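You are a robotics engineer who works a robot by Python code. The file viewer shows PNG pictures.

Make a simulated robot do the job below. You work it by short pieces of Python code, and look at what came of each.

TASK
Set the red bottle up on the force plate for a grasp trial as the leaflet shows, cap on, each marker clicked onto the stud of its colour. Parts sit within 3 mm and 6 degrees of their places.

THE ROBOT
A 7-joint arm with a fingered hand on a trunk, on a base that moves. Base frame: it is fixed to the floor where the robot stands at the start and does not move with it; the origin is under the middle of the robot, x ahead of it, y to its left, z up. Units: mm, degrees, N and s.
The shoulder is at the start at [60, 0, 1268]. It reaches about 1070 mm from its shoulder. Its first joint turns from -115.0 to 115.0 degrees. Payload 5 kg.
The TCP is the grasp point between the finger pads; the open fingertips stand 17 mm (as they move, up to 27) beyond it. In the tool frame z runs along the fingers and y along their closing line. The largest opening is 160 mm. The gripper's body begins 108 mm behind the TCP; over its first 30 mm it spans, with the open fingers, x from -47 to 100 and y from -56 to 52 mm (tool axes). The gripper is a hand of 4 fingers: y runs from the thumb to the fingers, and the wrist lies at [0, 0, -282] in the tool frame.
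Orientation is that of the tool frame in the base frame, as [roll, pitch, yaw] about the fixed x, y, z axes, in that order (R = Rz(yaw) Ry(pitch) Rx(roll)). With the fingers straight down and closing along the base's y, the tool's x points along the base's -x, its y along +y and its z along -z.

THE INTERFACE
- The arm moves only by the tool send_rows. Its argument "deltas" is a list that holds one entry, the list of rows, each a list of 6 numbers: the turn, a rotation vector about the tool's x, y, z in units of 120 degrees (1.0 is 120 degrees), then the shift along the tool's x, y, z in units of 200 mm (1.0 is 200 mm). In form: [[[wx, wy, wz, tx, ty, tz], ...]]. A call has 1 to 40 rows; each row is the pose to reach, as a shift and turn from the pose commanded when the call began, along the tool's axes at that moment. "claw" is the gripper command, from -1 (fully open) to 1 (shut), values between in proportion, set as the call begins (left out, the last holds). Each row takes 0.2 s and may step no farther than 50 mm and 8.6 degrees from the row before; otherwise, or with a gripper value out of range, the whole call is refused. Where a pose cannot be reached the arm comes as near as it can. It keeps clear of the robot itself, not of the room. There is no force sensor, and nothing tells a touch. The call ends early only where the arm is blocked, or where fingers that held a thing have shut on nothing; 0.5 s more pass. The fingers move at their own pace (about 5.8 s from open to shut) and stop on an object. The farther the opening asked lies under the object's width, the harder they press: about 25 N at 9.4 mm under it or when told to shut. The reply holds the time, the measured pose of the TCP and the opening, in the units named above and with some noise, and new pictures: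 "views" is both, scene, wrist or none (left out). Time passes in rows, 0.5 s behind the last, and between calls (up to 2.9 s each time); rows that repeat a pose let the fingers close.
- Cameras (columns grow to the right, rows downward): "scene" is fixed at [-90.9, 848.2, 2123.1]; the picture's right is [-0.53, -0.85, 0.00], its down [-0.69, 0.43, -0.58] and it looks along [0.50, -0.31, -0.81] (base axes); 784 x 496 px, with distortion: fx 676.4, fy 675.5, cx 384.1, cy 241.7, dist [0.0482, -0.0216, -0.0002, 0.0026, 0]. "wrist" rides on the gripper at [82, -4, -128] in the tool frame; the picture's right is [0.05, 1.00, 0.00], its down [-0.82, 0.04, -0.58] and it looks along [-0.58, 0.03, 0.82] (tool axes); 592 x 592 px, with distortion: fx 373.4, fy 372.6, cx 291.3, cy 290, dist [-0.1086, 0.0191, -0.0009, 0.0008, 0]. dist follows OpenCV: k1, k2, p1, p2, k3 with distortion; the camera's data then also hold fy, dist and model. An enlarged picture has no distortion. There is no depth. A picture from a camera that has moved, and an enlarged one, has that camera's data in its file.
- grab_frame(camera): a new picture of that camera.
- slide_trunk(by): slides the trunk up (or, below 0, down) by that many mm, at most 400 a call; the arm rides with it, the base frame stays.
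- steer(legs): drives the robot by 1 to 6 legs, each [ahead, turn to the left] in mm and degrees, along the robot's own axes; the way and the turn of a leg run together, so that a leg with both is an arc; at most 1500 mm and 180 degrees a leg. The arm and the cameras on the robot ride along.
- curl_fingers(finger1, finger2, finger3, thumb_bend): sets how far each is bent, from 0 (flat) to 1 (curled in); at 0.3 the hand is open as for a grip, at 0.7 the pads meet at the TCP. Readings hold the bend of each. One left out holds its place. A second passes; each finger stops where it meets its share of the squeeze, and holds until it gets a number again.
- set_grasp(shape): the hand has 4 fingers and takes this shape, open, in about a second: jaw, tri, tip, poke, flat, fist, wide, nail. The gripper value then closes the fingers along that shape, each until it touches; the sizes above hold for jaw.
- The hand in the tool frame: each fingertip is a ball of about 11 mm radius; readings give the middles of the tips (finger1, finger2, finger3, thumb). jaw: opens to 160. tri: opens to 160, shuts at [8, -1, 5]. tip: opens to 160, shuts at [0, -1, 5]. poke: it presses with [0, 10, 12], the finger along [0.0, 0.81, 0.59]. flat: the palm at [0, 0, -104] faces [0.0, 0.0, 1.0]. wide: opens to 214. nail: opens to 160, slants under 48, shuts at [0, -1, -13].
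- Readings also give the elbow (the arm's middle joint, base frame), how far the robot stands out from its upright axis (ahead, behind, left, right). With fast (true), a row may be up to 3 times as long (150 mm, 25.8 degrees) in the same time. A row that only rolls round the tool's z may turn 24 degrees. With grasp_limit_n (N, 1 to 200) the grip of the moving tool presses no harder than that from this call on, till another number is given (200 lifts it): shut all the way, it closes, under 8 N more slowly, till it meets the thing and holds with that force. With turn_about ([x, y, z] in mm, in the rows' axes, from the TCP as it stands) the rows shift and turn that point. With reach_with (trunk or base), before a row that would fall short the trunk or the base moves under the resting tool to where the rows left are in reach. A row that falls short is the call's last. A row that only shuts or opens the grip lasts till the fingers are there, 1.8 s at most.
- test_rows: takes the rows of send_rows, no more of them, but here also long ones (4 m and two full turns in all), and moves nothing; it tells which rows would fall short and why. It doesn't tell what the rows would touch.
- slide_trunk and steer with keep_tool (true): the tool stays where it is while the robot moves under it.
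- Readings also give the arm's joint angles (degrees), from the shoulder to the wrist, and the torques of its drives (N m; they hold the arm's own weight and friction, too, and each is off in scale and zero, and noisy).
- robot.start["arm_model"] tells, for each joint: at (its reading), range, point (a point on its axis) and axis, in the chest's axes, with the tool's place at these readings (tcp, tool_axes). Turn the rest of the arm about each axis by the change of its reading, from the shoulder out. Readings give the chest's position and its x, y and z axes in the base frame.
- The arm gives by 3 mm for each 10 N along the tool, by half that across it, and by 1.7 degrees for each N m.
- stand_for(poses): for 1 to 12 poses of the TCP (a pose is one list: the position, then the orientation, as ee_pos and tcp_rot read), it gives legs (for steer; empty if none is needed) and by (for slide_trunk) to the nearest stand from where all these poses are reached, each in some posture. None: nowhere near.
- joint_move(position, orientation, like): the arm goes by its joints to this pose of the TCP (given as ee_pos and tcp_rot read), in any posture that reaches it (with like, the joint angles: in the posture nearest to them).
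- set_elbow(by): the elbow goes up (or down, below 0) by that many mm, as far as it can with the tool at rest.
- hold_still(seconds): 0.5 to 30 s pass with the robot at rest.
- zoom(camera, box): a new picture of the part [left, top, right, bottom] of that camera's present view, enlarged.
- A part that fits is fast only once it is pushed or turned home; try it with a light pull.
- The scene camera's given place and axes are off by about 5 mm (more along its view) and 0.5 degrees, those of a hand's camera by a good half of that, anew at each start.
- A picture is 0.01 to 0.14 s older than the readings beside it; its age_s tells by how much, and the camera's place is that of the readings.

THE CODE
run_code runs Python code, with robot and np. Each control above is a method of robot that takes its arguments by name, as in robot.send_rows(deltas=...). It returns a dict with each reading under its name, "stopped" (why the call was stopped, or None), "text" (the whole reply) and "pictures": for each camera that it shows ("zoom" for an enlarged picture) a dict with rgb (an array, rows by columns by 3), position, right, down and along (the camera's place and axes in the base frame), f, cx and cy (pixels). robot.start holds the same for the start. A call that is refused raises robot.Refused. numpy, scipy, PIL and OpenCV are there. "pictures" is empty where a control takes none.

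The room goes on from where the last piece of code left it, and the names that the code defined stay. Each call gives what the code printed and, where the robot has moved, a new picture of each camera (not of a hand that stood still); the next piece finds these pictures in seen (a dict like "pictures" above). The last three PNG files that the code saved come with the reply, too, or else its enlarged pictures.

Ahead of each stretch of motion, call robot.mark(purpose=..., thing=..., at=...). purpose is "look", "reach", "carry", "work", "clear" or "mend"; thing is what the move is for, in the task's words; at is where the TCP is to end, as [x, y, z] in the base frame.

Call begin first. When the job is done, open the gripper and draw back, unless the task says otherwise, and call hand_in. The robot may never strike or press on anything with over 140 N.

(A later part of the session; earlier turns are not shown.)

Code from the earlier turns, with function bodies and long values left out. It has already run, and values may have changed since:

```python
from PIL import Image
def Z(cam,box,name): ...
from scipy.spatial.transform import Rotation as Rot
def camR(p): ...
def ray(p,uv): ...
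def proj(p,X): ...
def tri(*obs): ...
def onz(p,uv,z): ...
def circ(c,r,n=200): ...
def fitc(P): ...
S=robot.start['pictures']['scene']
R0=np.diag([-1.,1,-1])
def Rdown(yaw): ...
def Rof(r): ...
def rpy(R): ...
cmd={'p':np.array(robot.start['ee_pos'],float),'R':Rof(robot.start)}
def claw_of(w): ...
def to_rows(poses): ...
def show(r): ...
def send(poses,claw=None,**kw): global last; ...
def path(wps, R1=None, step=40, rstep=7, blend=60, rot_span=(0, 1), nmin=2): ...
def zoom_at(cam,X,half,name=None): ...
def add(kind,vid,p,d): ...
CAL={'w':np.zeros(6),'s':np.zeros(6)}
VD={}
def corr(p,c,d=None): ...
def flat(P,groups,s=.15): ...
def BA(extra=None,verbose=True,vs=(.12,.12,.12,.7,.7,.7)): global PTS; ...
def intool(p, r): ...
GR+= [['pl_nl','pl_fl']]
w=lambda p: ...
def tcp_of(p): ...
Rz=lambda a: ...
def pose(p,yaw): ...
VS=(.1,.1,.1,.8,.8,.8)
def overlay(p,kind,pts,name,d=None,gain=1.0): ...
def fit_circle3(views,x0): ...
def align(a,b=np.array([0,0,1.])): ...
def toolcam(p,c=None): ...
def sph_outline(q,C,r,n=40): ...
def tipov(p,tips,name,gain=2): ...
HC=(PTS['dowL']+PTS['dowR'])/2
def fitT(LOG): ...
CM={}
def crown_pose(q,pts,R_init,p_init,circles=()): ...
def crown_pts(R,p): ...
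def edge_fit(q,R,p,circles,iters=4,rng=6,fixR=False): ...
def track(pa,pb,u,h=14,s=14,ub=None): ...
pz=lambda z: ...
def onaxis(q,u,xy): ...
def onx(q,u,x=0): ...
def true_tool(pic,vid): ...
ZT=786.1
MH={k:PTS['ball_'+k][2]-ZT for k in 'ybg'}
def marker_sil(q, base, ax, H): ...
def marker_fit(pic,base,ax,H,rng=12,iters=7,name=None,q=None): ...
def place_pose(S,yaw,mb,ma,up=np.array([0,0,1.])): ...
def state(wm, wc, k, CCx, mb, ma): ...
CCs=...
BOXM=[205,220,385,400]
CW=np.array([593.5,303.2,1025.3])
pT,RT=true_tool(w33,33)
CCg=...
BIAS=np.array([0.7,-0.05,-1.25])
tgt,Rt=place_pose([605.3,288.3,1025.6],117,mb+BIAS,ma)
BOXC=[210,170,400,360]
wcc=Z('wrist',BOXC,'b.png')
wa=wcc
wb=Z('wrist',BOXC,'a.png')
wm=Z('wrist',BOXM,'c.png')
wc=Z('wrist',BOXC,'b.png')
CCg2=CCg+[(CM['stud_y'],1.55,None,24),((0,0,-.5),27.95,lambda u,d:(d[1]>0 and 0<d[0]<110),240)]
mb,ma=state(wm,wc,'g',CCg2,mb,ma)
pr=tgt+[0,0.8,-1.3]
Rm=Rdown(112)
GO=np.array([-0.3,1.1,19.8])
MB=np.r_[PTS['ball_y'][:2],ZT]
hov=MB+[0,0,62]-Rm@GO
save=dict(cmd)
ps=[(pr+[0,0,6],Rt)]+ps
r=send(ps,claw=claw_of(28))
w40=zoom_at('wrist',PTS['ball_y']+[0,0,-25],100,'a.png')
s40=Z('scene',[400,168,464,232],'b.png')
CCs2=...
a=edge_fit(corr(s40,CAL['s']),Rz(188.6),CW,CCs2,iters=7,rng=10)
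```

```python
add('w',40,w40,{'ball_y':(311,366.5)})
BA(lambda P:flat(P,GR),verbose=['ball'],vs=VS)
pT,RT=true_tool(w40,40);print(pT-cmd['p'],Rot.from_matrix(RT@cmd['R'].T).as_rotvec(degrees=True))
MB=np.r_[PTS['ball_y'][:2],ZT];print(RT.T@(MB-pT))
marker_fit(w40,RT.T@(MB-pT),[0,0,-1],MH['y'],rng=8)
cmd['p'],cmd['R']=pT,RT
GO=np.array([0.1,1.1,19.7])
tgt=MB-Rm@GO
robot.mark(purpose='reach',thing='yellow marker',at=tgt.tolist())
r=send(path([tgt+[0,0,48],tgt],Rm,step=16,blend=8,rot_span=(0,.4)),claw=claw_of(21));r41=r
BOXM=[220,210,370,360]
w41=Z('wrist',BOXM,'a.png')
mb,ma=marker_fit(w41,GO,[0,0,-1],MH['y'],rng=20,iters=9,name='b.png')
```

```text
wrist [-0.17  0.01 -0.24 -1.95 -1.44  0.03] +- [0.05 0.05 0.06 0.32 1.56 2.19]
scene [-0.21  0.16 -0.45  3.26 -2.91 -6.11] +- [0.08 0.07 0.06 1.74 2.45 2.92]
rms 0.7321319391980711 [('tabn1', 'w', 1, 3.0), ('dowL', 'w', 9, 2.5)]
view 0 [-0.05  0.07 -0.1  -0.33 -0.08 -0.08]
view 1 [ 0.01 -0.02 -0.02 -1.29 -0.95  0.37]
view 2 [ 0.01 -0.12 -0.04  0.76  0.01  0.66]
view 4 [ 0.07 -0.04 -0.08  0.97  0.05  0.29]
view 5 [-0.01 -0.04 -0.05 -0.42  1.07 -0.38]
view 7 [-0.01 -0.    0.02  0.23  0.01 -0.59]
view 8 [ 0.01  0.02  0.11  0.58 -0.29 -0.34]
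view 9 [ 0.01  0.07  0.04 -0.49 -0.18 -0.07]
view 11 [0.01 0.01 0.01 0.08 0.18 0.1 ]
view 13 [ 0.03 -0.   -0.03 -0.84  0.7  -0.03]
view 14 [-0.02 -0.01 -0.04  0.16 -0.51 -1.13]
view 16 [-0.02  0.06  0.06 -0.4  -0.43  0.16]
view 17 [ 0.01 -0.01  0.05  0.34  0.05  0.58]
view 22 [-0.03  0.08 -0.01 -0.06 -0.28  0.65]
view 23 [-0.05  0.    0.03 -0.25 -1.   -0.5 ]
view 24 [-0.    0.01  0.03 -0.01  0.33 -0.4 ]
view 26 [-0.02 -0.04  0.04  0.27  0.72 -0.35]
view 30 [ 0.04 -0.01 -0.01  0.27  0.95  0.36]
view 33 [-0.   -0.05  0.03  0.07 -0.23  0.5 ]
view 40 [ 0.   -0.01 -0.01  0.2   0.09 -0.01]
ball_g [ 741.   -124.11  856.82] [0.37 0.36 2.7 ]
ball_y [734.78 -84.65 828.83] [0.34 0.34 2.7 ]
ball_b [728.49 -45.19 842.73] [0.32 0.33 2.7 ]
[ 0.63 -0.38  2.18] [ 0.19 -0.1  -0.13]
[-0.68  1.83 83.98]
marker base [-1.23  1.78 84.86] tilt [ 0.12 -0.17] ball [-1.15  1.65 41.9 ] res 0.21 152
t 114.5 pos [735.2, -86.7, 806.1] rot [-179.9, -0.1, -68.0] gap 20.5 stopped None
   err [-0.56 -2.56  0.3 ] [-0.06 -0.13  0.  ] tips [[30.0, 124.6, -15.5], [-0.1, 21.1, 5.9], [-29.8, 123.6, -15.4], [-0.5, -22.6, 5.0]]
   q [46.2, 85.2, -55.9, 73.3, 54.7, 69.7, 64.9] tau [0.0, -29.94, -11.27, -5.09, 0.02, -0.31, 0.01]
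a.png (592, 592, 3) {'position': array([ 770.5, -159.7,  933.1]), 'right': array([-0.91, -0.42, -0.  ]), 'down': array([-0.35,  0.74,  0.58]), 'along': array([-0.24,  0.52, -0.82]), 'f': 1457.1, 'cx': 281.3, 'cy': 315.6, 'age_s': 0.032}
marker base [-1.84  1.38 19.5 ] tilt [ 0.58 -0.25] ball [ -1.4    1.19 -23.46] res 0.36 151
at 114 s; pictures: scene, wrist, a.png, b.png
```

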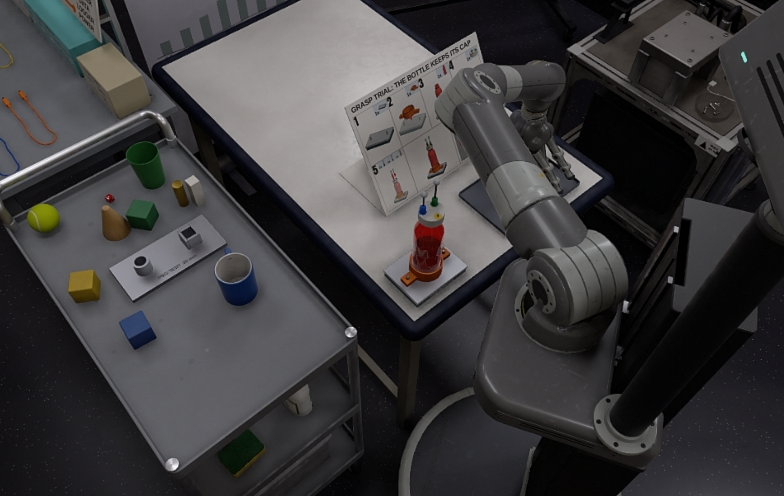

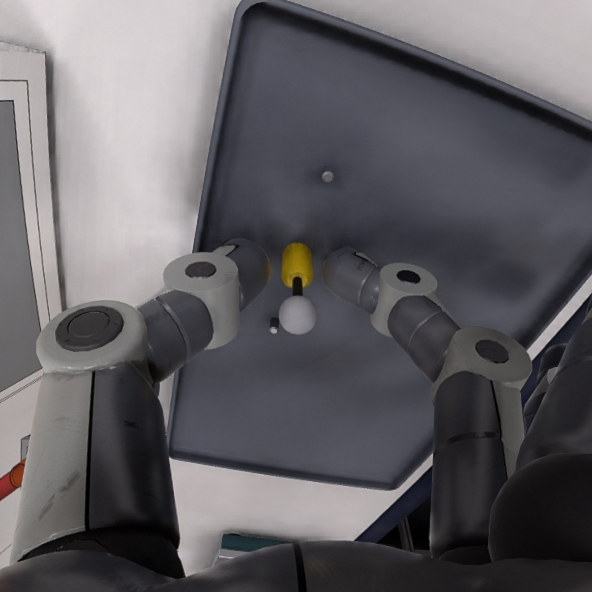

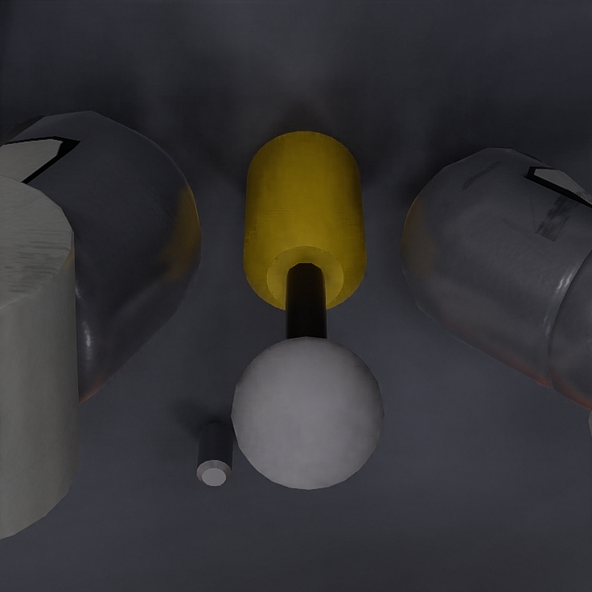

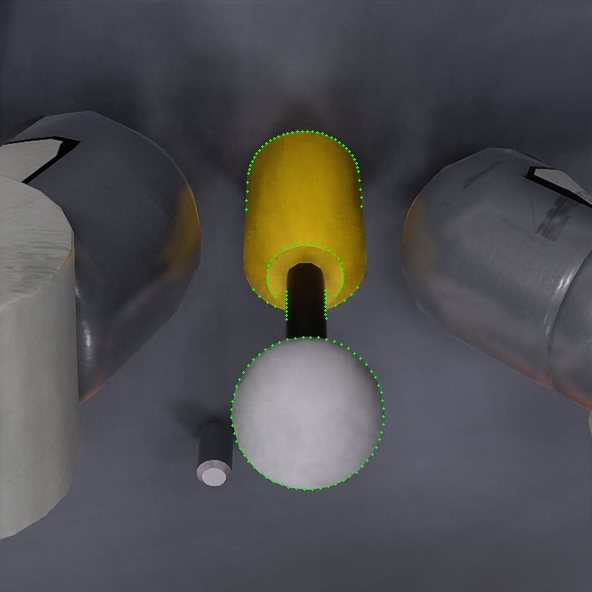

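```python
r=send([(cmd['p'],cmd['R'])],claw=1,grasp_limit_n=7);r42=r
w42=Z('wrist',BOXM,'a.png')
mb,ma=marker_fit(w42,mb+[0,-.4,-1],ma,MH['y'],rng=20,iters=9)
qs=corr(s40,CAL['s']);SY=onz(qs,(440,356),1034.4);print(SY)
qt=toolcam(robot.grab_frame(camera='wrist')['pictures']['wrist'])
for n,u,x in (('thumb distal',(216,271),14),('thumb mid',(105,324),17),('f2 distal',(392,275),11),('f2 mid',(476,348),13)):print(n,onx(qt,u,x))
tgt,Rt=place_pose(SY+[0,0,9],189,mb+BIAS,ma)
tgt=tgt+[0.5,0.5,1.5]
ps=path([cmd['p']+[0,0,130],[630,70,1085],tgt+Rt@np.array([-10,85,-28]),tgt+Rt@np.array([-3,0,-18]),tgt],Rt,step=38,rstep=8,blend=50,rot_span=(.12,.75))
for p,R in ps[-8:]:print(Rt.T@(p-tgt),Rot.from_matrix(R@R0.T).as_euler('xyz',degrees=True)[2])
print(len(ps),robot.test_rows(deltas=[to_rows(ps+[(tgt-[0,0,25],Rt)])])['text'])
```

```text
t 115.8 pos [735.2, -87.0, 806.1] rot [-179.9, -0.1, -68.0] gap 9.0 stopped None
   err [-0.56 -2.86  0.3 ] [-0.06 -0.13  0.  ] tips [[30.0, 112.9, -5.3], [1.1, 15.9, 5.8], [-29.8, 112.3, -6.0], [0.6, -14.6, 4.4]]
   q [46.2, 85.2, -55.9, 73.3, 54.7, 69.6, 64.9] tau [-0.35, -30.39, -11.01, -4.81, -0.05, -0.18, 0.07]
a.png (592, 592, 3) {'position': array([ 770.5, -160.1,  933.1]), 'right': array([-0.91, -0.42, -0.  ]), 'down': array([-0.35,  0.74,  0.58]), 'along': array([-0.24,  0.52, -0.82]), 'f': 1457.1, 'cx': 281.3, 'cy': 315.6, 'age_s': 0.028}
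marker base [-2.37  1.56 18.91] tilt [0.59 2.26] ball [ -1.92   3.26 -24.02] res 0.35 146
[ 574.73  299.22 1034.4 ]
thumb distal [ 14.  -27.6 -20.9]
thumb mid [ 17.   -51.92 -53.81]
f2 distal [ 11.    35.05 -13.37]
f2 mid [ 13.    50.45 -52.92]
[ 13.74 215.77 -12.8 ] 173.35777861782398
[  6.57 179.61 -18.71] -179.18779394863228
[  0.15 142.94 -22.31] -171.73373664862274
[ -5.38 106.06 -25.15] -170.98835674731805
[ -7.51  68.75 -25.12] -170.98835674731805
[ -5.57  31.6  -21.54] -170.98835674731805
[ -2.46   3.12 -13.57] -170.98835674731805
[0. 0. 0.] -170.98835674731805
18 every row is in reach
fingertips at the last pose, as now bent (base frame): [[622.0, 194.0, 1045.0], [577.0, 285.0, 1030.0], [563.0, 185.0, 1046.0], [572.0, 315.0, 1030.0]]
at 116 s; pictures: scene, wrist, a.png
```

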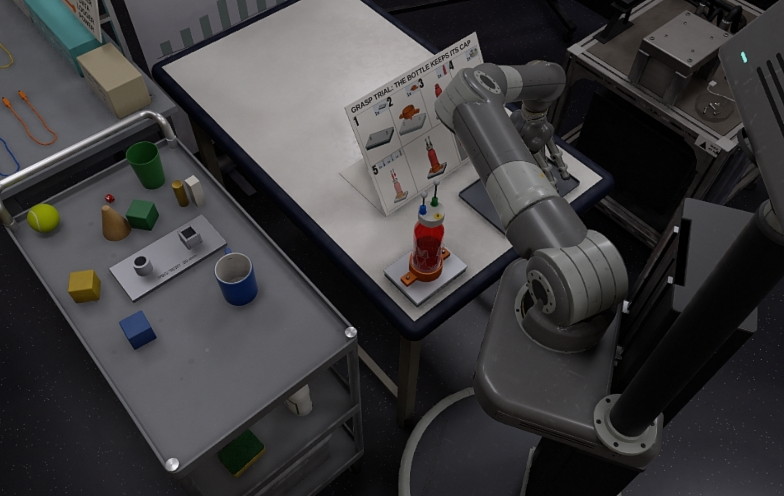

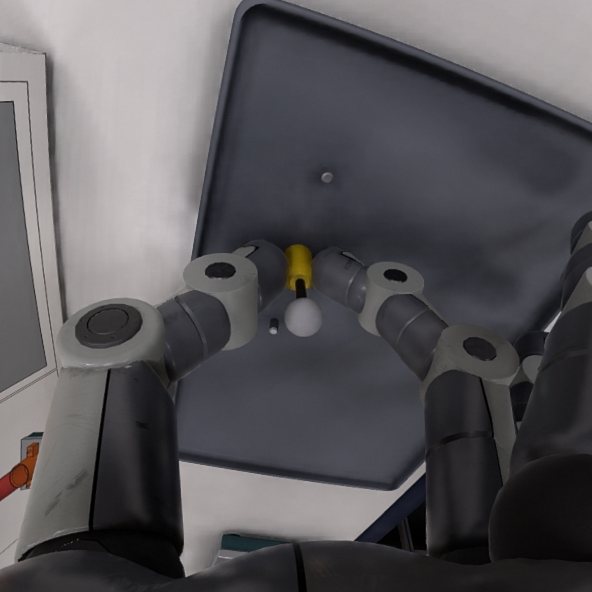

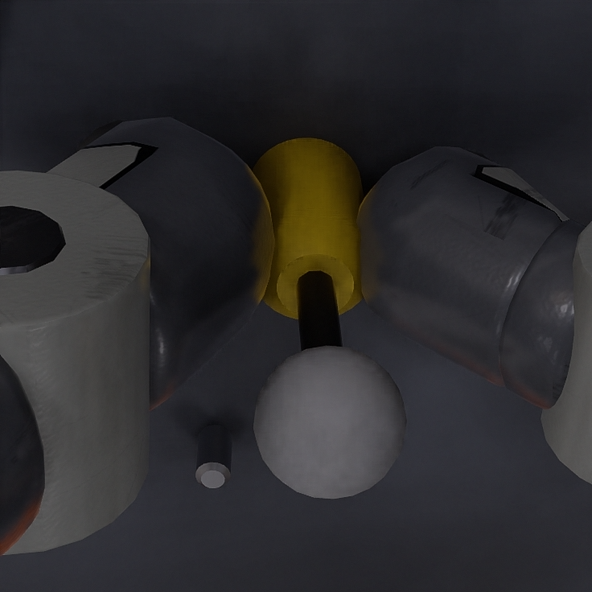

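```python
tgt=tgt+Rt@np.array([-2.5,0,0])
ps=path([cmd['p']+[0,0,130],[620,70,1085],tgt+Rt@np.array([-20,85,-28]),tgt+Rt@np.array([-10,0,-18]),tgt],Rt,step=38,rstep=8,blend=50,rot_span=(.12,.75))
print(len(ps),robot.test_rows(deltas=[to_rows(ps+[(tgt-[0,0,25],Rt)])])['text'])
robot.mark(purpose='carry',thing='yellow marker',at=(tgt-[0,0,19]).tolist())
r=send(ps,grasp_limit_n=14);r43=r
w43=Z('wrist',BOXM,'a.png')
CW=np.array([593.5,302.3,1025.3])
w43c=zoom_at('wrist',CW-[0,0,8],85,'b.png')
w43p=zoom_at('wrist',[HC[0],HC[1],815],135,'c.png')
mb,ma=marker_fit(w43,mb,ma,MH['y'],rng=16,iters=9)
```

```text
18 every row is in reach
fingertips at the last pose, as now bent (base frame): [[620.0, 194.0, 1045.0], [575.0, 284.0, 1030.0], [561.0, 184.0, 1046.0], [570.0, 315.0, 1030.0]]
t 119.9 pos [571.5, 299.4, 1060.1] rot [177.4, -0.5, 9.1] gap 8.7 stopped None
   err [-2.38 -2.34 -2.37] [-0.35  0.04  0.09] tips [[29.9, 101.2, 2.0], [0.1, 15.5, 5.7], [-29.4, 95.2, 4.9], [0.6, -14.6, 4.4]]
   q [-30.7, 29.1, -78.4, 137.9, 28.1, 49.2, 29.6] tau [-0.56, -9.74, -5.62, -9.24, 0.03, -0.32, -0.02]
a.png (592, 592, 3) {'position': array([ 650.3,  322.9, 1189.7]), 'right': array([ 0.21, -0.98,  0.04]), 'down': array([-0.81, -0.15,  0.57]), 'along': array([-0.55, -0.15, -0.82]), 'f': 1457.1, 'cx': 281.3, 'cy': 315.6, 'age_s': 0.031}
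marker base [-2.24  1.57 18.36] tilt [0.72 2.35] ball [ -1.71   3.33 -24.57] res 0.4 144
at 120 s; pictures: scene, wrist, a.png, b.png, c.png
```

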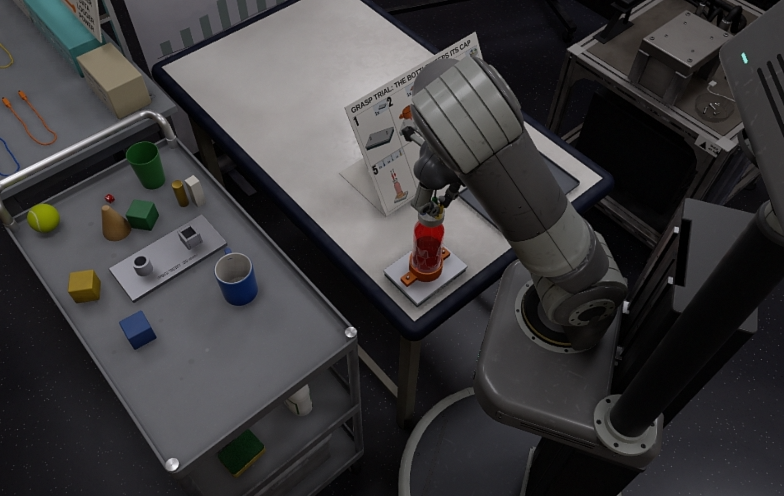

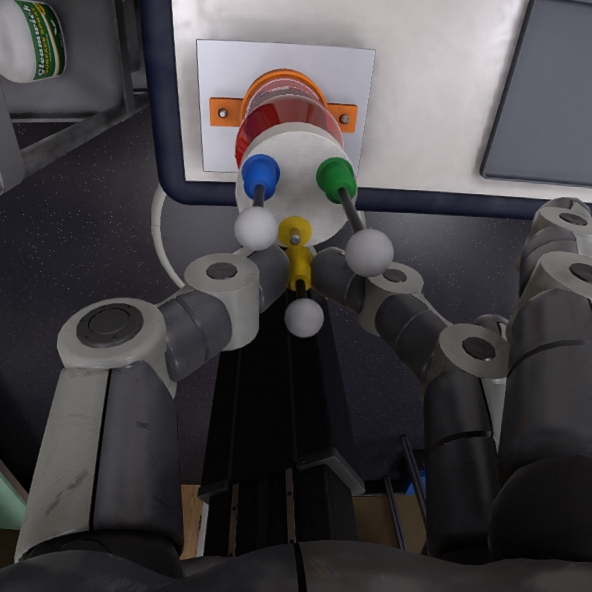

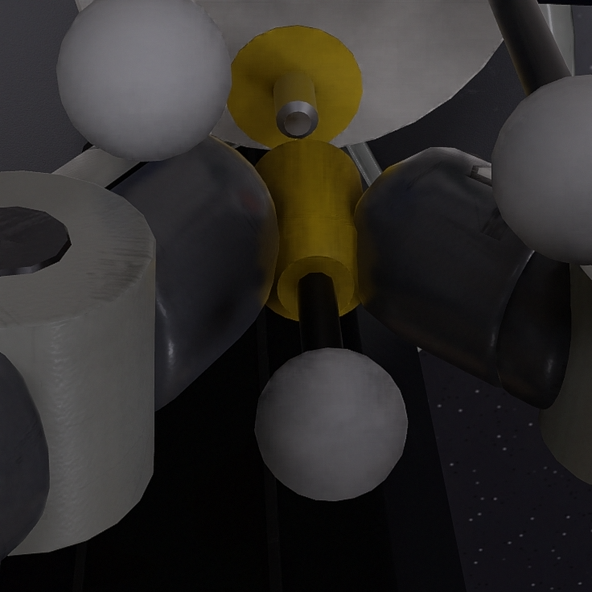

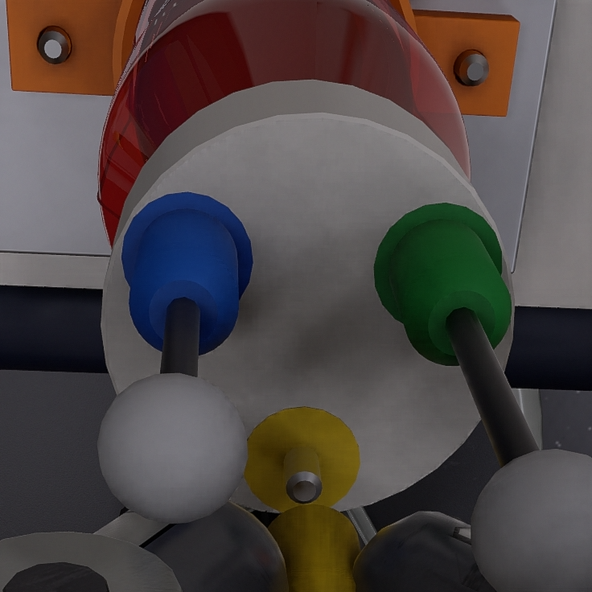

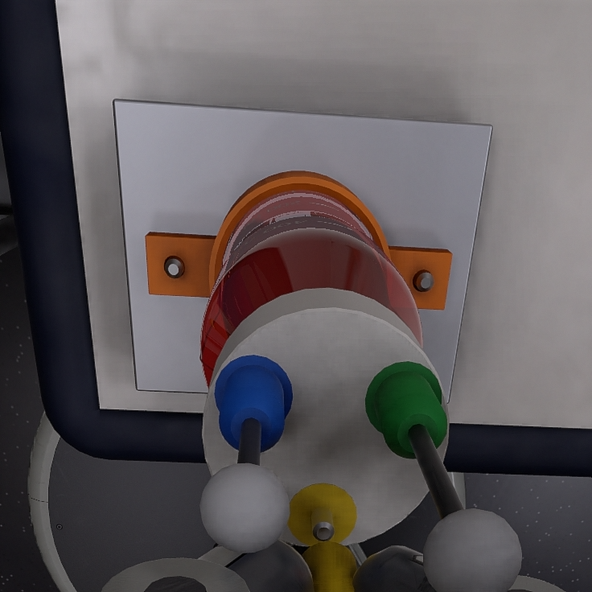

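```python
add('w',43,w43p,{'pl_fl':(113,99),'pl_fr':(493,125),'pl_nl':(135.5,390.5)})
add('w',43,w43c,{'dowL':(52.5,48),'dowR':(477,71.5),'c3_ballb':(173,448)})
add('w',43,w43,{'c3_y':(297,123.5)});add('w',43,w43p,{'c3_ballg':(472.5,555)})
add('s',40,s40,{'c3_y':(440,356),'c3_ballb':(330.5,208),'c3_ballg':(427.5,110.5)})
BA(lambda P:flat(P,GR),verbose=['c3','dow'],vs=VS)
pT,RT=true_tool(w43,43);print(pT-cmd['p'],Rot.from_matrix(RT@cmd['R'].T).as_rotvec(degrees=True))
CCy=[(CM['disc_'+k],8.45,lambda u,d:d[1]<10,60) for k in 'ybg']+[((0,0,-21.4),27.95,lambda u,d:d[1]<-0.5*abs(d[0]),120),((0,0,-.5),27.95,lambda u,d:(d[1]>0 and (d[0]>90 or d[1]<70)),160)]
Rcr,pcr,e,n=edge_fit(toolcam(w43c),RT.T@Rz(189.3),RT.T@(CW-pT),CCy+[(CM['stud_y'],1.55,None,24)],iters=6,rng=10)
print('crown world',RT@pcr+pT,(RT@Rcr)[:,2]*57.3,Rot.from_matrix(RT@Rcr).as_euler('xyz',degrees=True)[2],e,n)
St=pcr+Rcr@CM['stud_y'];print('stud world',RT@St+pT,'marker base world',RT@mb+pT,RT@(mb+BIAS*.8)+pT,'axis',RT@ma*57.3)
s43=Z('scene',[405,180,460,235],'a.png')
```

```text
wrist [-0.17  0.02 -0.23 -1.94 -1.6   0.14] +- [0.05 0.05 0.06 0.31 1.55 2.19]
scene [-0.2   0.16 -0.44  3.21 -2.58 -6.31] +- [0.07 0.06 0.06 1.59 2.29 2.84]
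rms 0.7279849318424074 [('tabn1', 'w', 1, 3.0), ('dowL', 'w', 9, 2.5)]
view 0 [-0.05  0.06 -0.1  -0.39 -0.12 -0.02]
view 1 [ 0.01 -0.02 -0.02 -1.26 -0.97  0.43]
view 2 [ 0.01 -0.12 -0.05  0.8  -0.01  0.7 ]
view 4 [ 0.07 -0.03 -0.07  0.94  0.1   0.36]
view 5 [-0.01 -0.04 -0.05 -0.44  1.12 -0.31]
view 7 [-0.01  0.    0.02  0.2   0.06 -0.47]
view 8 [ 0.01  0.02  0.11  0.54 -0.24 -0.23]
view 9 [ 0.01  0.07  0.04 -0.5  -0.14 -0.06]
view 11 [0.01 0.01 0.01 0.04 0.27 0.19]
view 13 [ 0.04 -0.   -0.03 -0.88  0.68  0.01]
view 14 [-0.02 -0.   -0.04  0.11 -0.53 -1.1 ]
view 16 [-0.01  0.06  0.06 -0.39 -0.37  0.23]
view 17 [ 0.02 -0.01  0.05  0.36  0.11  0.66]
view 22 [-0.02  0.09 -0.01 -0.05 -0.23  0.7 ]
view 23 [-0.05  0.    0.02 -0.23 -0.98 -0.48]
view 24 [-0.    0.01  0.03 -0.    0.35 -0.38]
view 26 [-0.01 -0.04  0.04  0.31  0.76 -0.27]
view 30 [ 0.04 -0.01 -0.01  0.28  0.97  0.36]
view 33 [ 0.01 -0.05  0.03  0.08 -0.19  0.55]
view 40 [ 0.01 -0.01 -0.01  0.21  0.11  0.  ]
view 43 [-0.07 -0.02 -0.01  0.11 -0.55 -1.23]
dowL [584.93 357.64 827.18] [0.31 0.3  2.73]
dowR [602.5  247.36 827.24] [0.27 0.32 2.73]
c3_ballb [ 600.38  319.84 1081.41] [0.37 0.39 2.7 ]
c3_y [ 574.79  299.18 1034.12] [0.34 0.37 2.7 ]
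c3_ballg [ 605.76  287.46 1094.75] [0.37 0.44 2.7 ]
[-1.79 -1.41 -2.48] [-0.14  0.04  0.1 ]
crown world [ 593.1   302.09 1024.12] [ 0.15 -0.04 57.3 ] -170.6348050820459 0.3064254836727901 196
stud world [ 574.37  298.99 1032.86] marker base world [ 570.41  297.71 1041.7 ] [ 570.94  297.88 1042.7 ] axis [ 0.18  0.06 57.3 ]
a.png (501, 784, 3) {'position': array([ -90.9,  848.2, 2123.1]), 'right': array([-0.53, -0.85,  0.  ]), 'down': array([-0.69,  0.43, -0.58]), 'along': array([ 0.5 , -0.31, -0.81]), 'f': 6166.4, 'cx': -48.4, 'cy': 562.5, 'age_s': 0.038}
at 120 s; pictures: a.png
```

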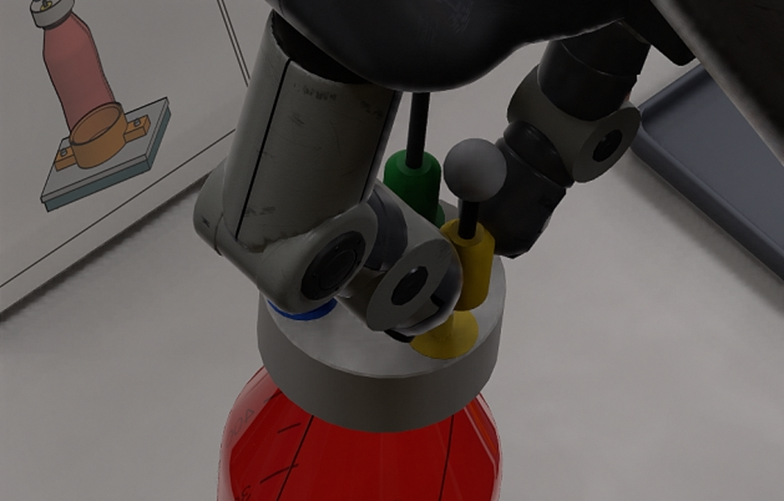

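```python
cmd['p'],cmd['R']=pT,RT
tgt,Rt=place_pose(PTS['c3_y']-[0,0,8.7],189,mb+BIAS*.8,ma)
robot.mark(purpose='work',thing='yellow marker',at=tgt.tolist())
r=send([(tgt+[0,0,dz],Rt) for dz in (15,12.5,10.5,8,5,2,-1,-3.5,-6)]);r44=r
wm=Z('wrist',BOXM,'a.png');BOXC=[210,125,400,315];wa=Z('wrist',BOXC,'b.png')
mb,ma=state(wm,wa,'y',CCy,mb,ma)
s44=Z('scene',[405,180,460,235],'c.png')
```

```text
t 122.0 pos [577.0, 301.1, 1040.8] rot [177.5, -0.6, 9.2] gap 9.0 stopped None
   err [ 1.11 -0.52  4.08] [-0.16  0.09  0.18] tips [[29.9, 101.2, 2.0], [0.1, 15.5, 5.7], [-29.4, 95.2, 4.9], [-0.7, -14.0, 4.4]]
   q [-25.8, 30.7, -72.7, 137.9, 32.7, 46.4, 27.6] tau [0.06, -9.41, -3.07, -5.68, 0.11, -0.31, 0.04]
a.png (592, 592, 3) {'position': array([ 653.3,  323.4, 1170.5]), 'right': array([ 0.21, -0.98,  0.04]), 'down': array([-0.81, -0.15,  0.57]), 'along': array([-0.55, -0.15, -0.82]), 'f': 1457.1, 'cx': 281.3, 'cy': 315.6, 'age_s': 0.048}
b.png (592, 592, 3) {'position': array([ 653.3,  323.4, 1170.5]), 'right': array([ 0.21, -0.98,  0.04]), 'down': array([-0.81, -0.15,  0.57]), 'along': array([-0.55, -0.15, -0.82]), 'f': 1130.2, 'cx': 253.0, 'cy': 515.4, 'age_s': 0.048}
marker base [-2.43  2.06 17.39] tilt [1.1  2.18] ball [ -1.61   3.69 -25.53] res 0.36 127
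crown [ 593.7   301.49 1024.77] in tool [17.1   1.9  16.81] [-0.3  -0.03 57.3 ] -170.83715163204548 0.28 156
   from its place: base [ 0.52  0.14 -0.72] ball [ 0.01  0.02 -0.72]
c.png (501, 784, 3) {'position': array([ -90.9,  848.2, 2123.1]), 'right': array([-0.53, -0.85,  0.  ]), 'down': array([-0.69,  0.43, -0.58]), 'along': array([ 0.5 , -0.31, -0.81]), 'f': 6166.4, 'cx': -48.4, 'cy': 562.5, 'age_s': 0.021}
at 122 s; pictures: scene, wrist, a.png, b.png, c.png
```

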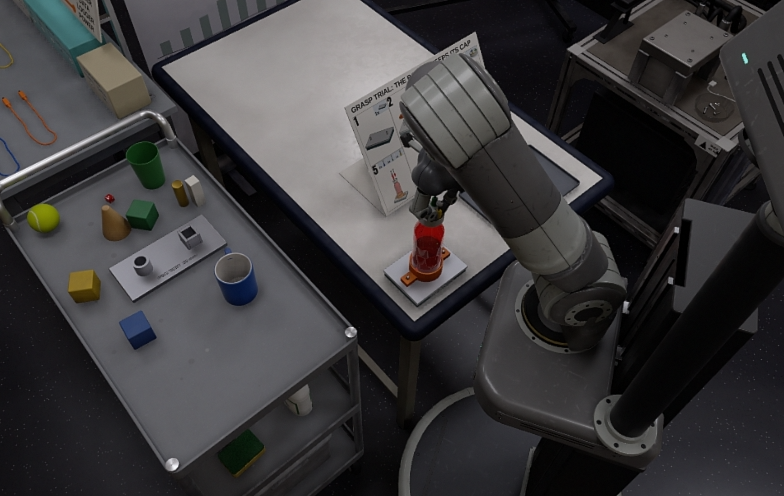

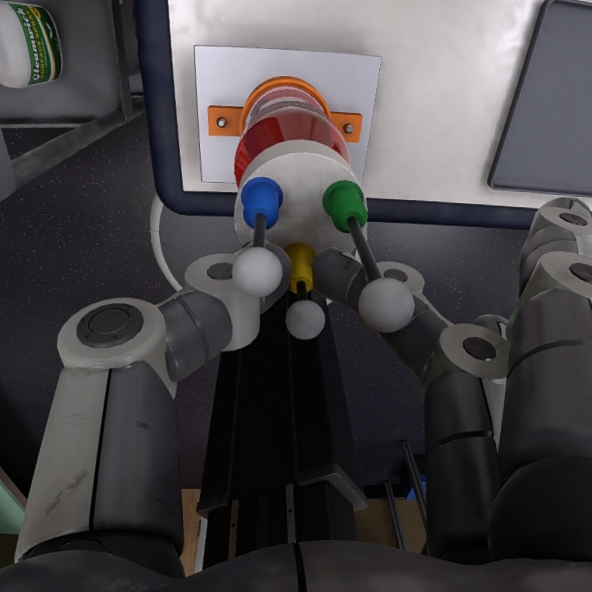

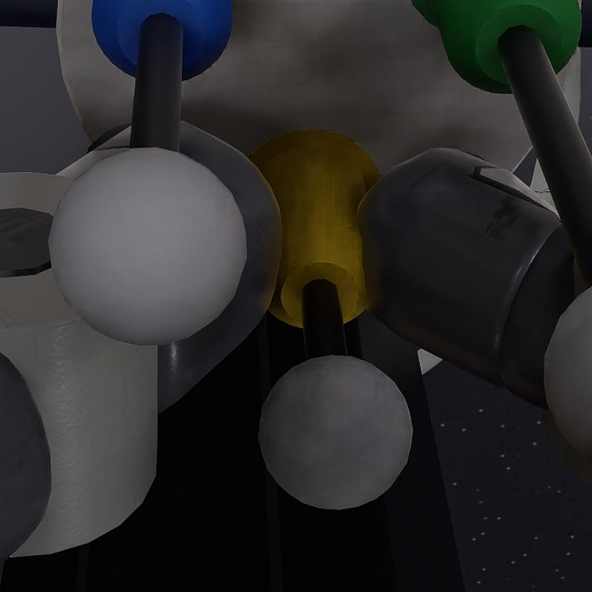

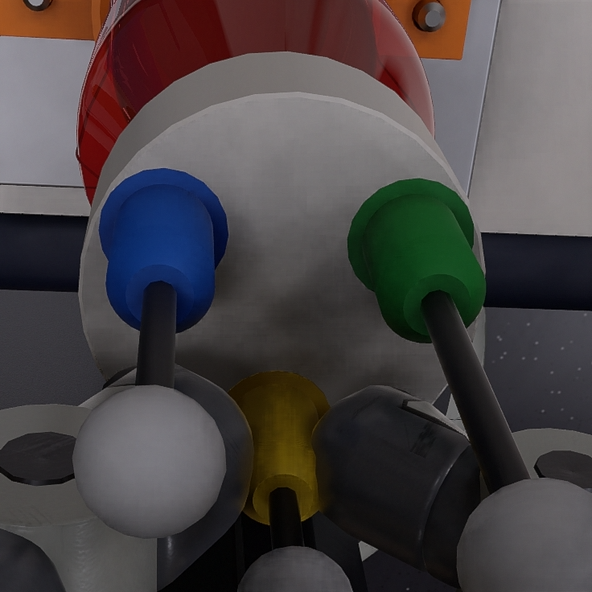

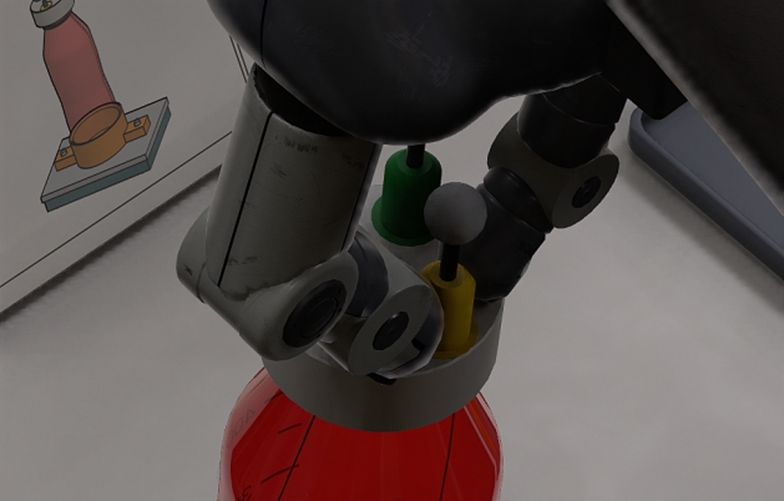

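```python
robot.mark(purpose='work',thing='yellow marker',at=(tgt+[0,0,2]).tolist())
r=send([(tgt+[0,0,dz],Rt) for dz in (-3,0,2.5)])
wm=Z('wrist',BOXM,'a.png');wc=Z('wrist',BOXC,'b.png')
mb,ma=state(wm,wc,'y',CCy,mb,ma)
s45=Z('scene',[405,180,460,235],'c.png')
```

```text
t 123.3 pos [576.2, 302.1, 1046.1] rot [177.5, -0.5, 9.2] gap 8.7 stopped None
   err [0.31 0.48 0.88] [-0.18  0.19  0.18] tips [[29.9, 101.2, 2.0], [0.1, 15.5, 5.7], [-29.4, 95.2, 4.9], [-0.2, -14.3, 3.9]]
   q [-27.0, 30.4, -73.8, 137.8, 31.7, 47.1, 28.3] tau [-0.83, -11.22, -5.61, -8.25, -0.15, -0.17, 0.03]
a.png (592, 592, 3) {'position': array([ 653.9,  324.8, 1172.5]), 'right': array([ 0.21, -0.98,  0.04]), 'down': array([-0.81, -0.15,  0.57]), 'along': array([-0.55, -0.15, -0.82]), 'f': 1457.1, 'cx': 281.3, 'cy': 315.6, 'age_s': 0.037}
b.png (592, 592, 3) {'position': array([ 653.9,  324.8, 1172.5]), 'right': array([ 0.21, -0.98,  0.04]), 'down': array([-0.81, -0.15,  0.57]), 'along': array([-0.55, -0.15, -0.82]), 'f': 1130.2, 'cx': 253.0, 'cy': 515.4, 'age_s': 0.037}
marker base [-2.7   1.75 18.43] tilt [2.36 2.04] ball [ -0.93   3.28 -24.47] res 0.31 127
crown [ 593.19  302.91 1026.84] in tool [16.78  1.56 18.41] [ 1.09  0.36 57.29] -170.81763433057912 0.28 160
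   from its place: base [ 0.47  0.13 -0.64] ball [ 0.08  0.04 -0.64]
c.png (501, 784, 3) {'position': array([ -90.9,  848.2, 2123.1]), 'right': array([-0.53, -0.85,  0.  ]), 'down': array([-0.69,  0.43, -0.58]), 'along': array([ 0.5 , -0.31, -0.81]), 'f': 6166.4, 'cx': -48.4, 'cy': 562.5, 'age_s': 0.044}
at 123 s; pictures: scene, wrist, a.png, b.png, c.png
```

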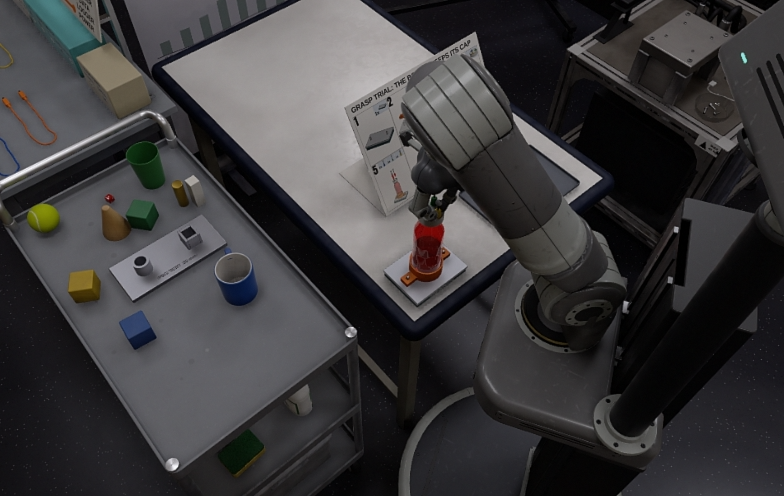

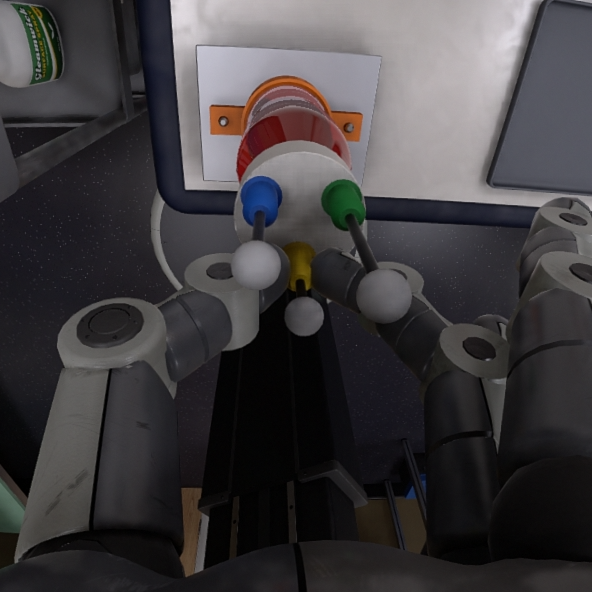

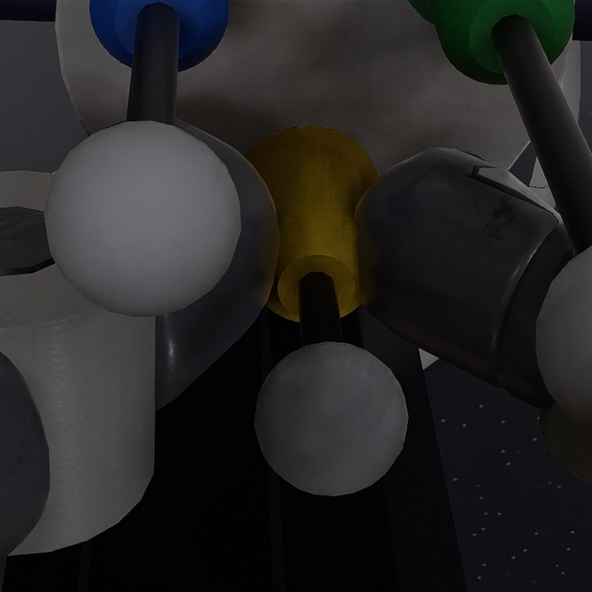

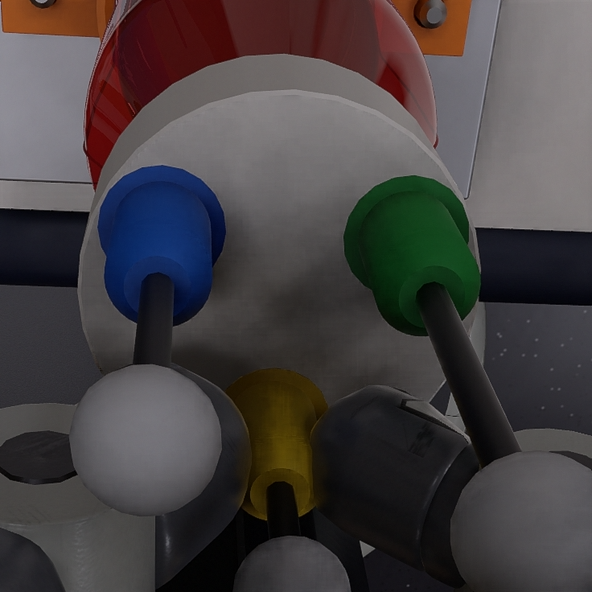

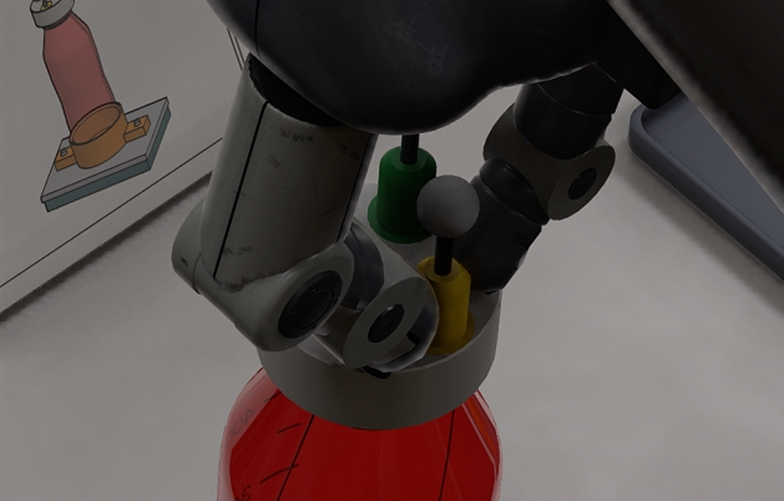

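```python
robot.mark(purpose='work',thing='yellow marker',at=tgt.tolist())
pr=tgt+[0,0,-1.2]
r=send([(pr,Rt)])
end=np.array([590,90,1190.])
robot.mark(purpose='clear',thing='yellow marker',at=end.tolist())
r=send([(pr,Rt)],claw=claw_of(19))
save=dict(cmd);cmd['p']=pr+[0,0,6]
ps=path([pr+[-14,-2,150],end],Rdown(180),step=36,blend=45,rot_span=(.5,1))
cmd.update(save)
ps=[(pr+[0,0,6],Rt)]+ps
t=robot.test_rows(deltas=[to_rows(ps)])['text'];print(t)
if t.startswith('every row'):
    r=send(ps,claw=claw_of(90),grasp_limit_n=200)
    s50=Z('scene',[400,168,464,232],'a.png')
    s50b=Z('scene',[375,170,485,310],'b.png')
```

```text
t 124.0 pos [577.0, 301.9, 1041.4] rot [177.4, -0.6, 9.2] gap 8.7 stopped None
   err [ 1.11  0.28 -0.12] [-0.26  0.08  0.18] tips [[29.9, 101.2, 2.0], [0.1, 15.5, 5.7], [-29.4, 95.2, 4.9], [-0.2, -14.3, 3.9]]
   q [-26.2, 30.7, -72.9, 137.9, 32.4, 46.6, 27.9] tau [-0.57, -10.82, -4.92, -7.76, 0.02, -0.42, 0.03]
t 125.3 pos [577.0, 301.7, 1041.0] rot [177.5, -0.6, 9.2] gap 19.8 stopped None
   err [ 1.11  0.08 -0.52] [-0.16  0.09  0.18] tips [[29.8, 100.0, 2.7], [-0.8, 19.3, 5.4], [-29.8, 100.6, 0.4], [0.1, -21.8, 4.6]]
   q [-26.1, 30.6, -72.8, 137.9, 32.5, 46.6, 27.8] tau [-0.75, -11.08, -5.54, -7.85, 0.0, -0.2, 0.01]
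every row is in reach
fingertips at the last pose, as now bent (base frame): [[621.0, -10.0, 1188.0], [591.0, 71.0, 1184.0], [561.0, -11.0, 1190.0], [591.0, 113.0, 1186.0]]
t 128.9 pos [589.7, 90.7, 1189.1] rot [-179.9, 0.0, 0.4] gap 88.9 stopped None
   err [-0.3  0.7 -0.9] [0.1 0.  0.4] tips [[30.0, 121.5, -13.5], [0.1, 55.2, 5.9], [-30.1, 124.0, -15.8], [0.5, -58.3, 3.8]]
   q [2.6, 17.7, -77.0, 117.2, 0.3, 71.0, 20.7] tau [-0.88, -8.99, -4.21, -13.13, 0.11, -0.28, 0.07]
a.png (501, 784, 3) {'position': array([ -90.9,  848.2, 2123.1]), 'right': array([-0.53, -0.85,  0.  ]), 'down': array([-0.69,  0.43, -0.58]), 'along': array([ 0.5 , -0.31, -0.81]), 'f': 5290.0, 'cx': 18.1, 'cy': 576.9, 'age_s': 0.047}
b.png (501, 784, 3) {'position': array([ -90.9,  848.2, 2123.1]), 'right': array([-0.53, -0.85,  0.  ]), 'down': array([-0.69,  0.43, -0.58]), 'along': array([ 0.5 , -0.31, -0.81]), 'f': 2420.4, 'cx': 228.0, 'cy': 256.5, 'age_s': 0.047}
at 129 s; pictures: scene, wrist, a.png, b.png
```

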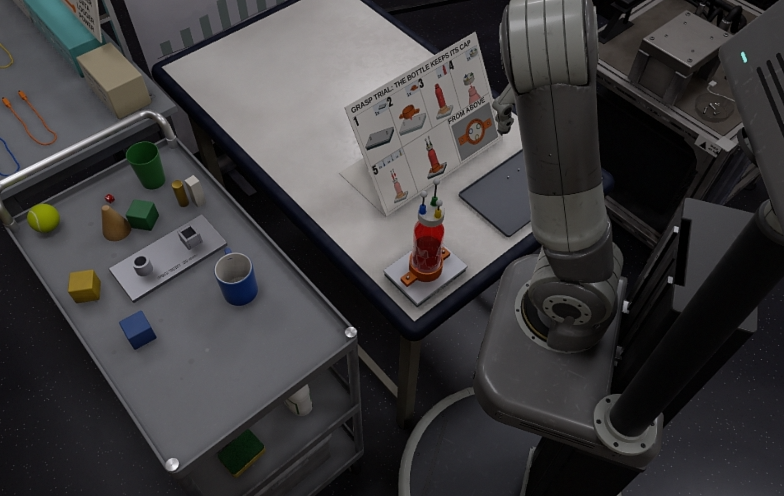

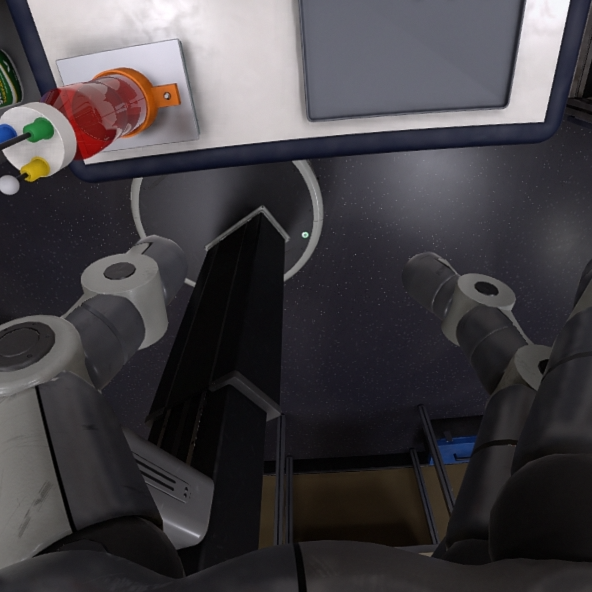

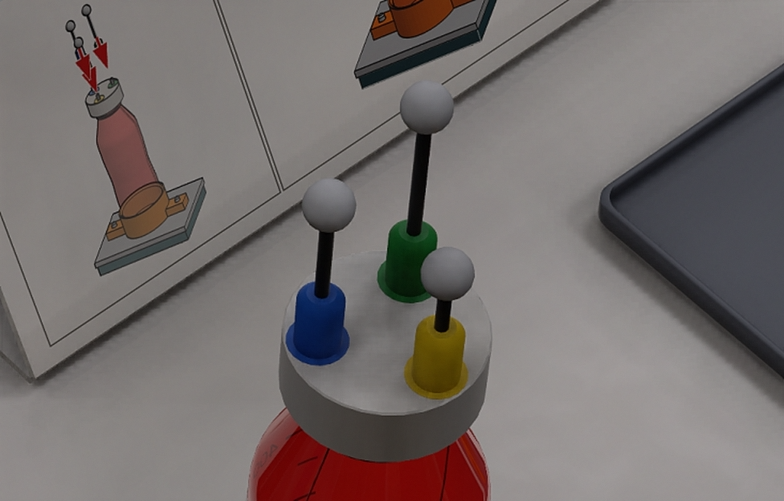

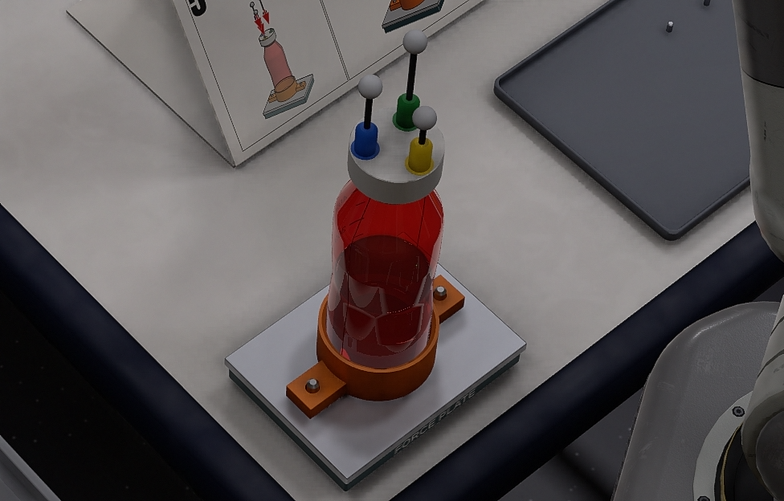

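```python
w50=Z('wrist',[0,90,110,200],'a.png')
w50p=Z('wrist',[40,25,210,195],'b.png')
s50c=Z('scene',[398,215,464,285],'c.png')
CCs3=[(CM['disc_'+k],8.45,lambda u,d:d[1]>0,60) for k in 'ybg']+CCs[-2:]
a=edge_fit(corr(s50,CAL['s']),Rz(189),CW,CCs3,iters=7,rng=8);print(a[1],a[0][:,2]*57.3,Rot.from_matrix(a[0]).as_euler('xyz',degrees=True)[2],a[2:])
qs=corr(s50,CAL['s']);print('centre at seat height',onz(qs,proj(qs,a[1]),1025.4),'holder',(PTS['dowL']+PTS['dowR'])/2)
print('plate front',np.degrees(np.arctan2(*(PTS['dowR']-PTS['dowL'])[1::-1]))-90)
```

```text
a.png (592, 592, 3) {'position': array([ 671.8,   95.4, 1319.1]), 'right': array([ 0.06, -1.  , -0.  ]), 'down': array([-0.81, -0.05,  0.58]), 'along': array([-0.58, -0.03, -0.82]), 'f': 1632.7, 'cx': 1411.7, 'cy': 983.6, 'age_s': 0.04}
b.png (592, 592, 3) {'position': array([ 671.8,   95.4, 1319.1]), 'right': array([ 0.06, -1.  , -0.  ]), 'down': array([-0.81, -0.05,  0.58]), 'along': array([-0.58, -0.03, -0.82]), 'f': 1111.2, 'cx': 835.4, 'cy': 878.7, 'age_s': 0.04}
c.png (501, 784, 3) {'position': array([ -90.9,  848.2, 2123.1]), 'right': array([-0.53, -0.85,  0.  ]), 'down': array([-0.69,  0.43, -0.58]), 'along': array([ 0.5 , -0.31, -0.81]), 'f': 4837.8, 'cx': 57.0, 'cy': 191.2, 'age_s': 0.047}
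[ 598.21  299.17 1019.55] [-0.22  0.3  57.3 ] -171.24523548130816 (np.float64(0.21036701265748134), 235)
centre at seat height [ 594.57  302.05 1025.4 ] holder [593.72 302.5  827.21]
plate front -170.94755193254937
at 129 s; pictures: a.png, b.png, c.png
```

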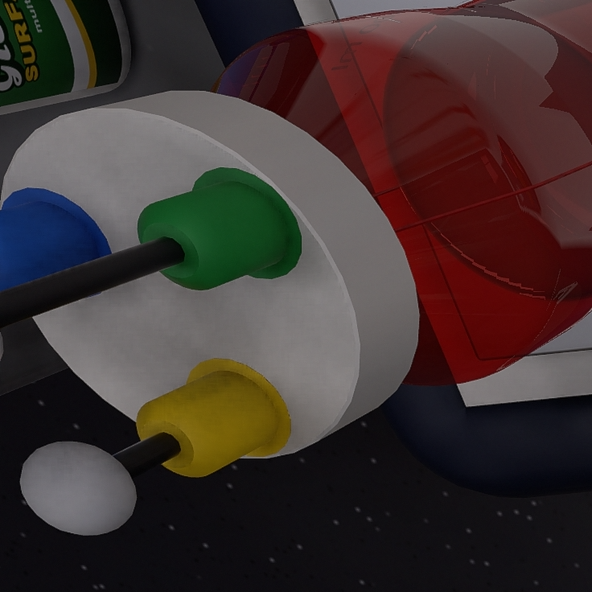

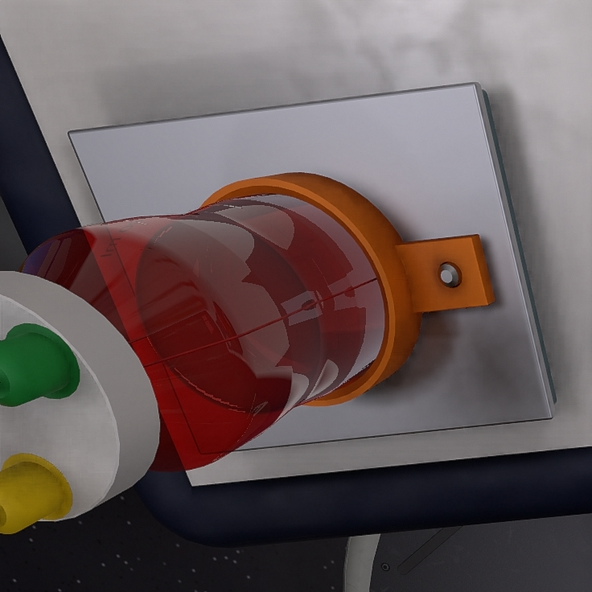

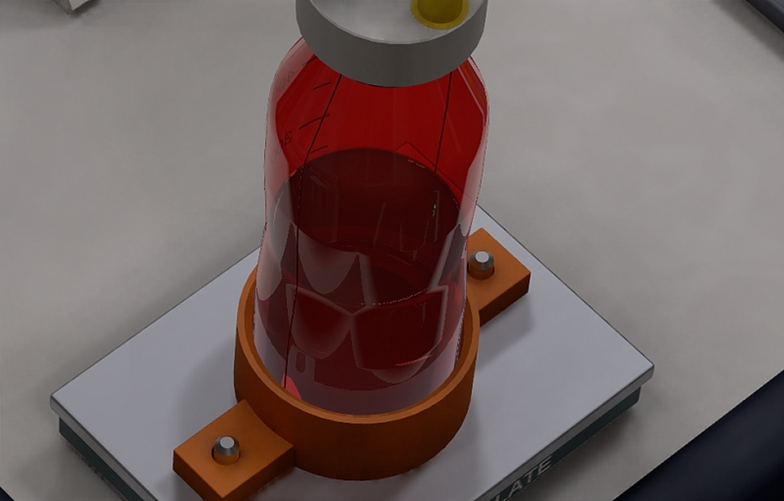

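```python
add('w',50,w50p,{'pl_fl':(67,131),'pl_fr':(476,83),'pl_nr':(549,418),'dowR':(446,276)})
add('w',50,w50,{'c4_bally':(79,488)});add('s',50,s50,{'c4_bally':(447.5,274)})
import io,contextlib
with contextlib.redirect_stdout(io.StringIO()):BA(lambda P:flat(P,GR),verbose=False,vs=VS)
print(VD[50],PTS['c4_bally'],'expected z',1025.4+MH['y']-0.6)
def oncyl(q,u,c,R):
    o,d=ray(q,u);f=o[:2]-c;A=d[:2]@d[:2];B=f@d[:2];t=(-B-np.sqrt(B*B-A*(f@f-R*R)))/A;X=o+t*d
    return round(float(np.degrees(np.arctan2(*(X[:2]-c)[::-1]))),1),round(float(X[2]))
c=np.array([594.0,302.4])
print('seam',[oncyl(corr(w50p,CAL['w'],VD[50]),u,c,33) for u in [(374,279),(325,300)]],[oncyl(corr(s50c,CAL['s']),u,c,33) for u in [(285,385),(291,310)]],'dowel line -81 / 99')
now=robot.grab_frame(camera='scene')['pictures']['scene']['rgb']
Image.fromarray(np.clip(np.abs(now.astype(int)-S['rgb'].astype(int))*3,0,255).astype(np.uint8)).save('a.png')
```

```text
[-0.02  0.01  0.14  0.2   0.33 -0.18] [ 575.39  299.25 1067.65] expected z 1067.7636228126007
seam [(-76.5, 841), (-76.7, 891)] [(101.8, 839), (101.7, 881)] dowel line -81 / 99
at 129 s; pictures: a.png
```

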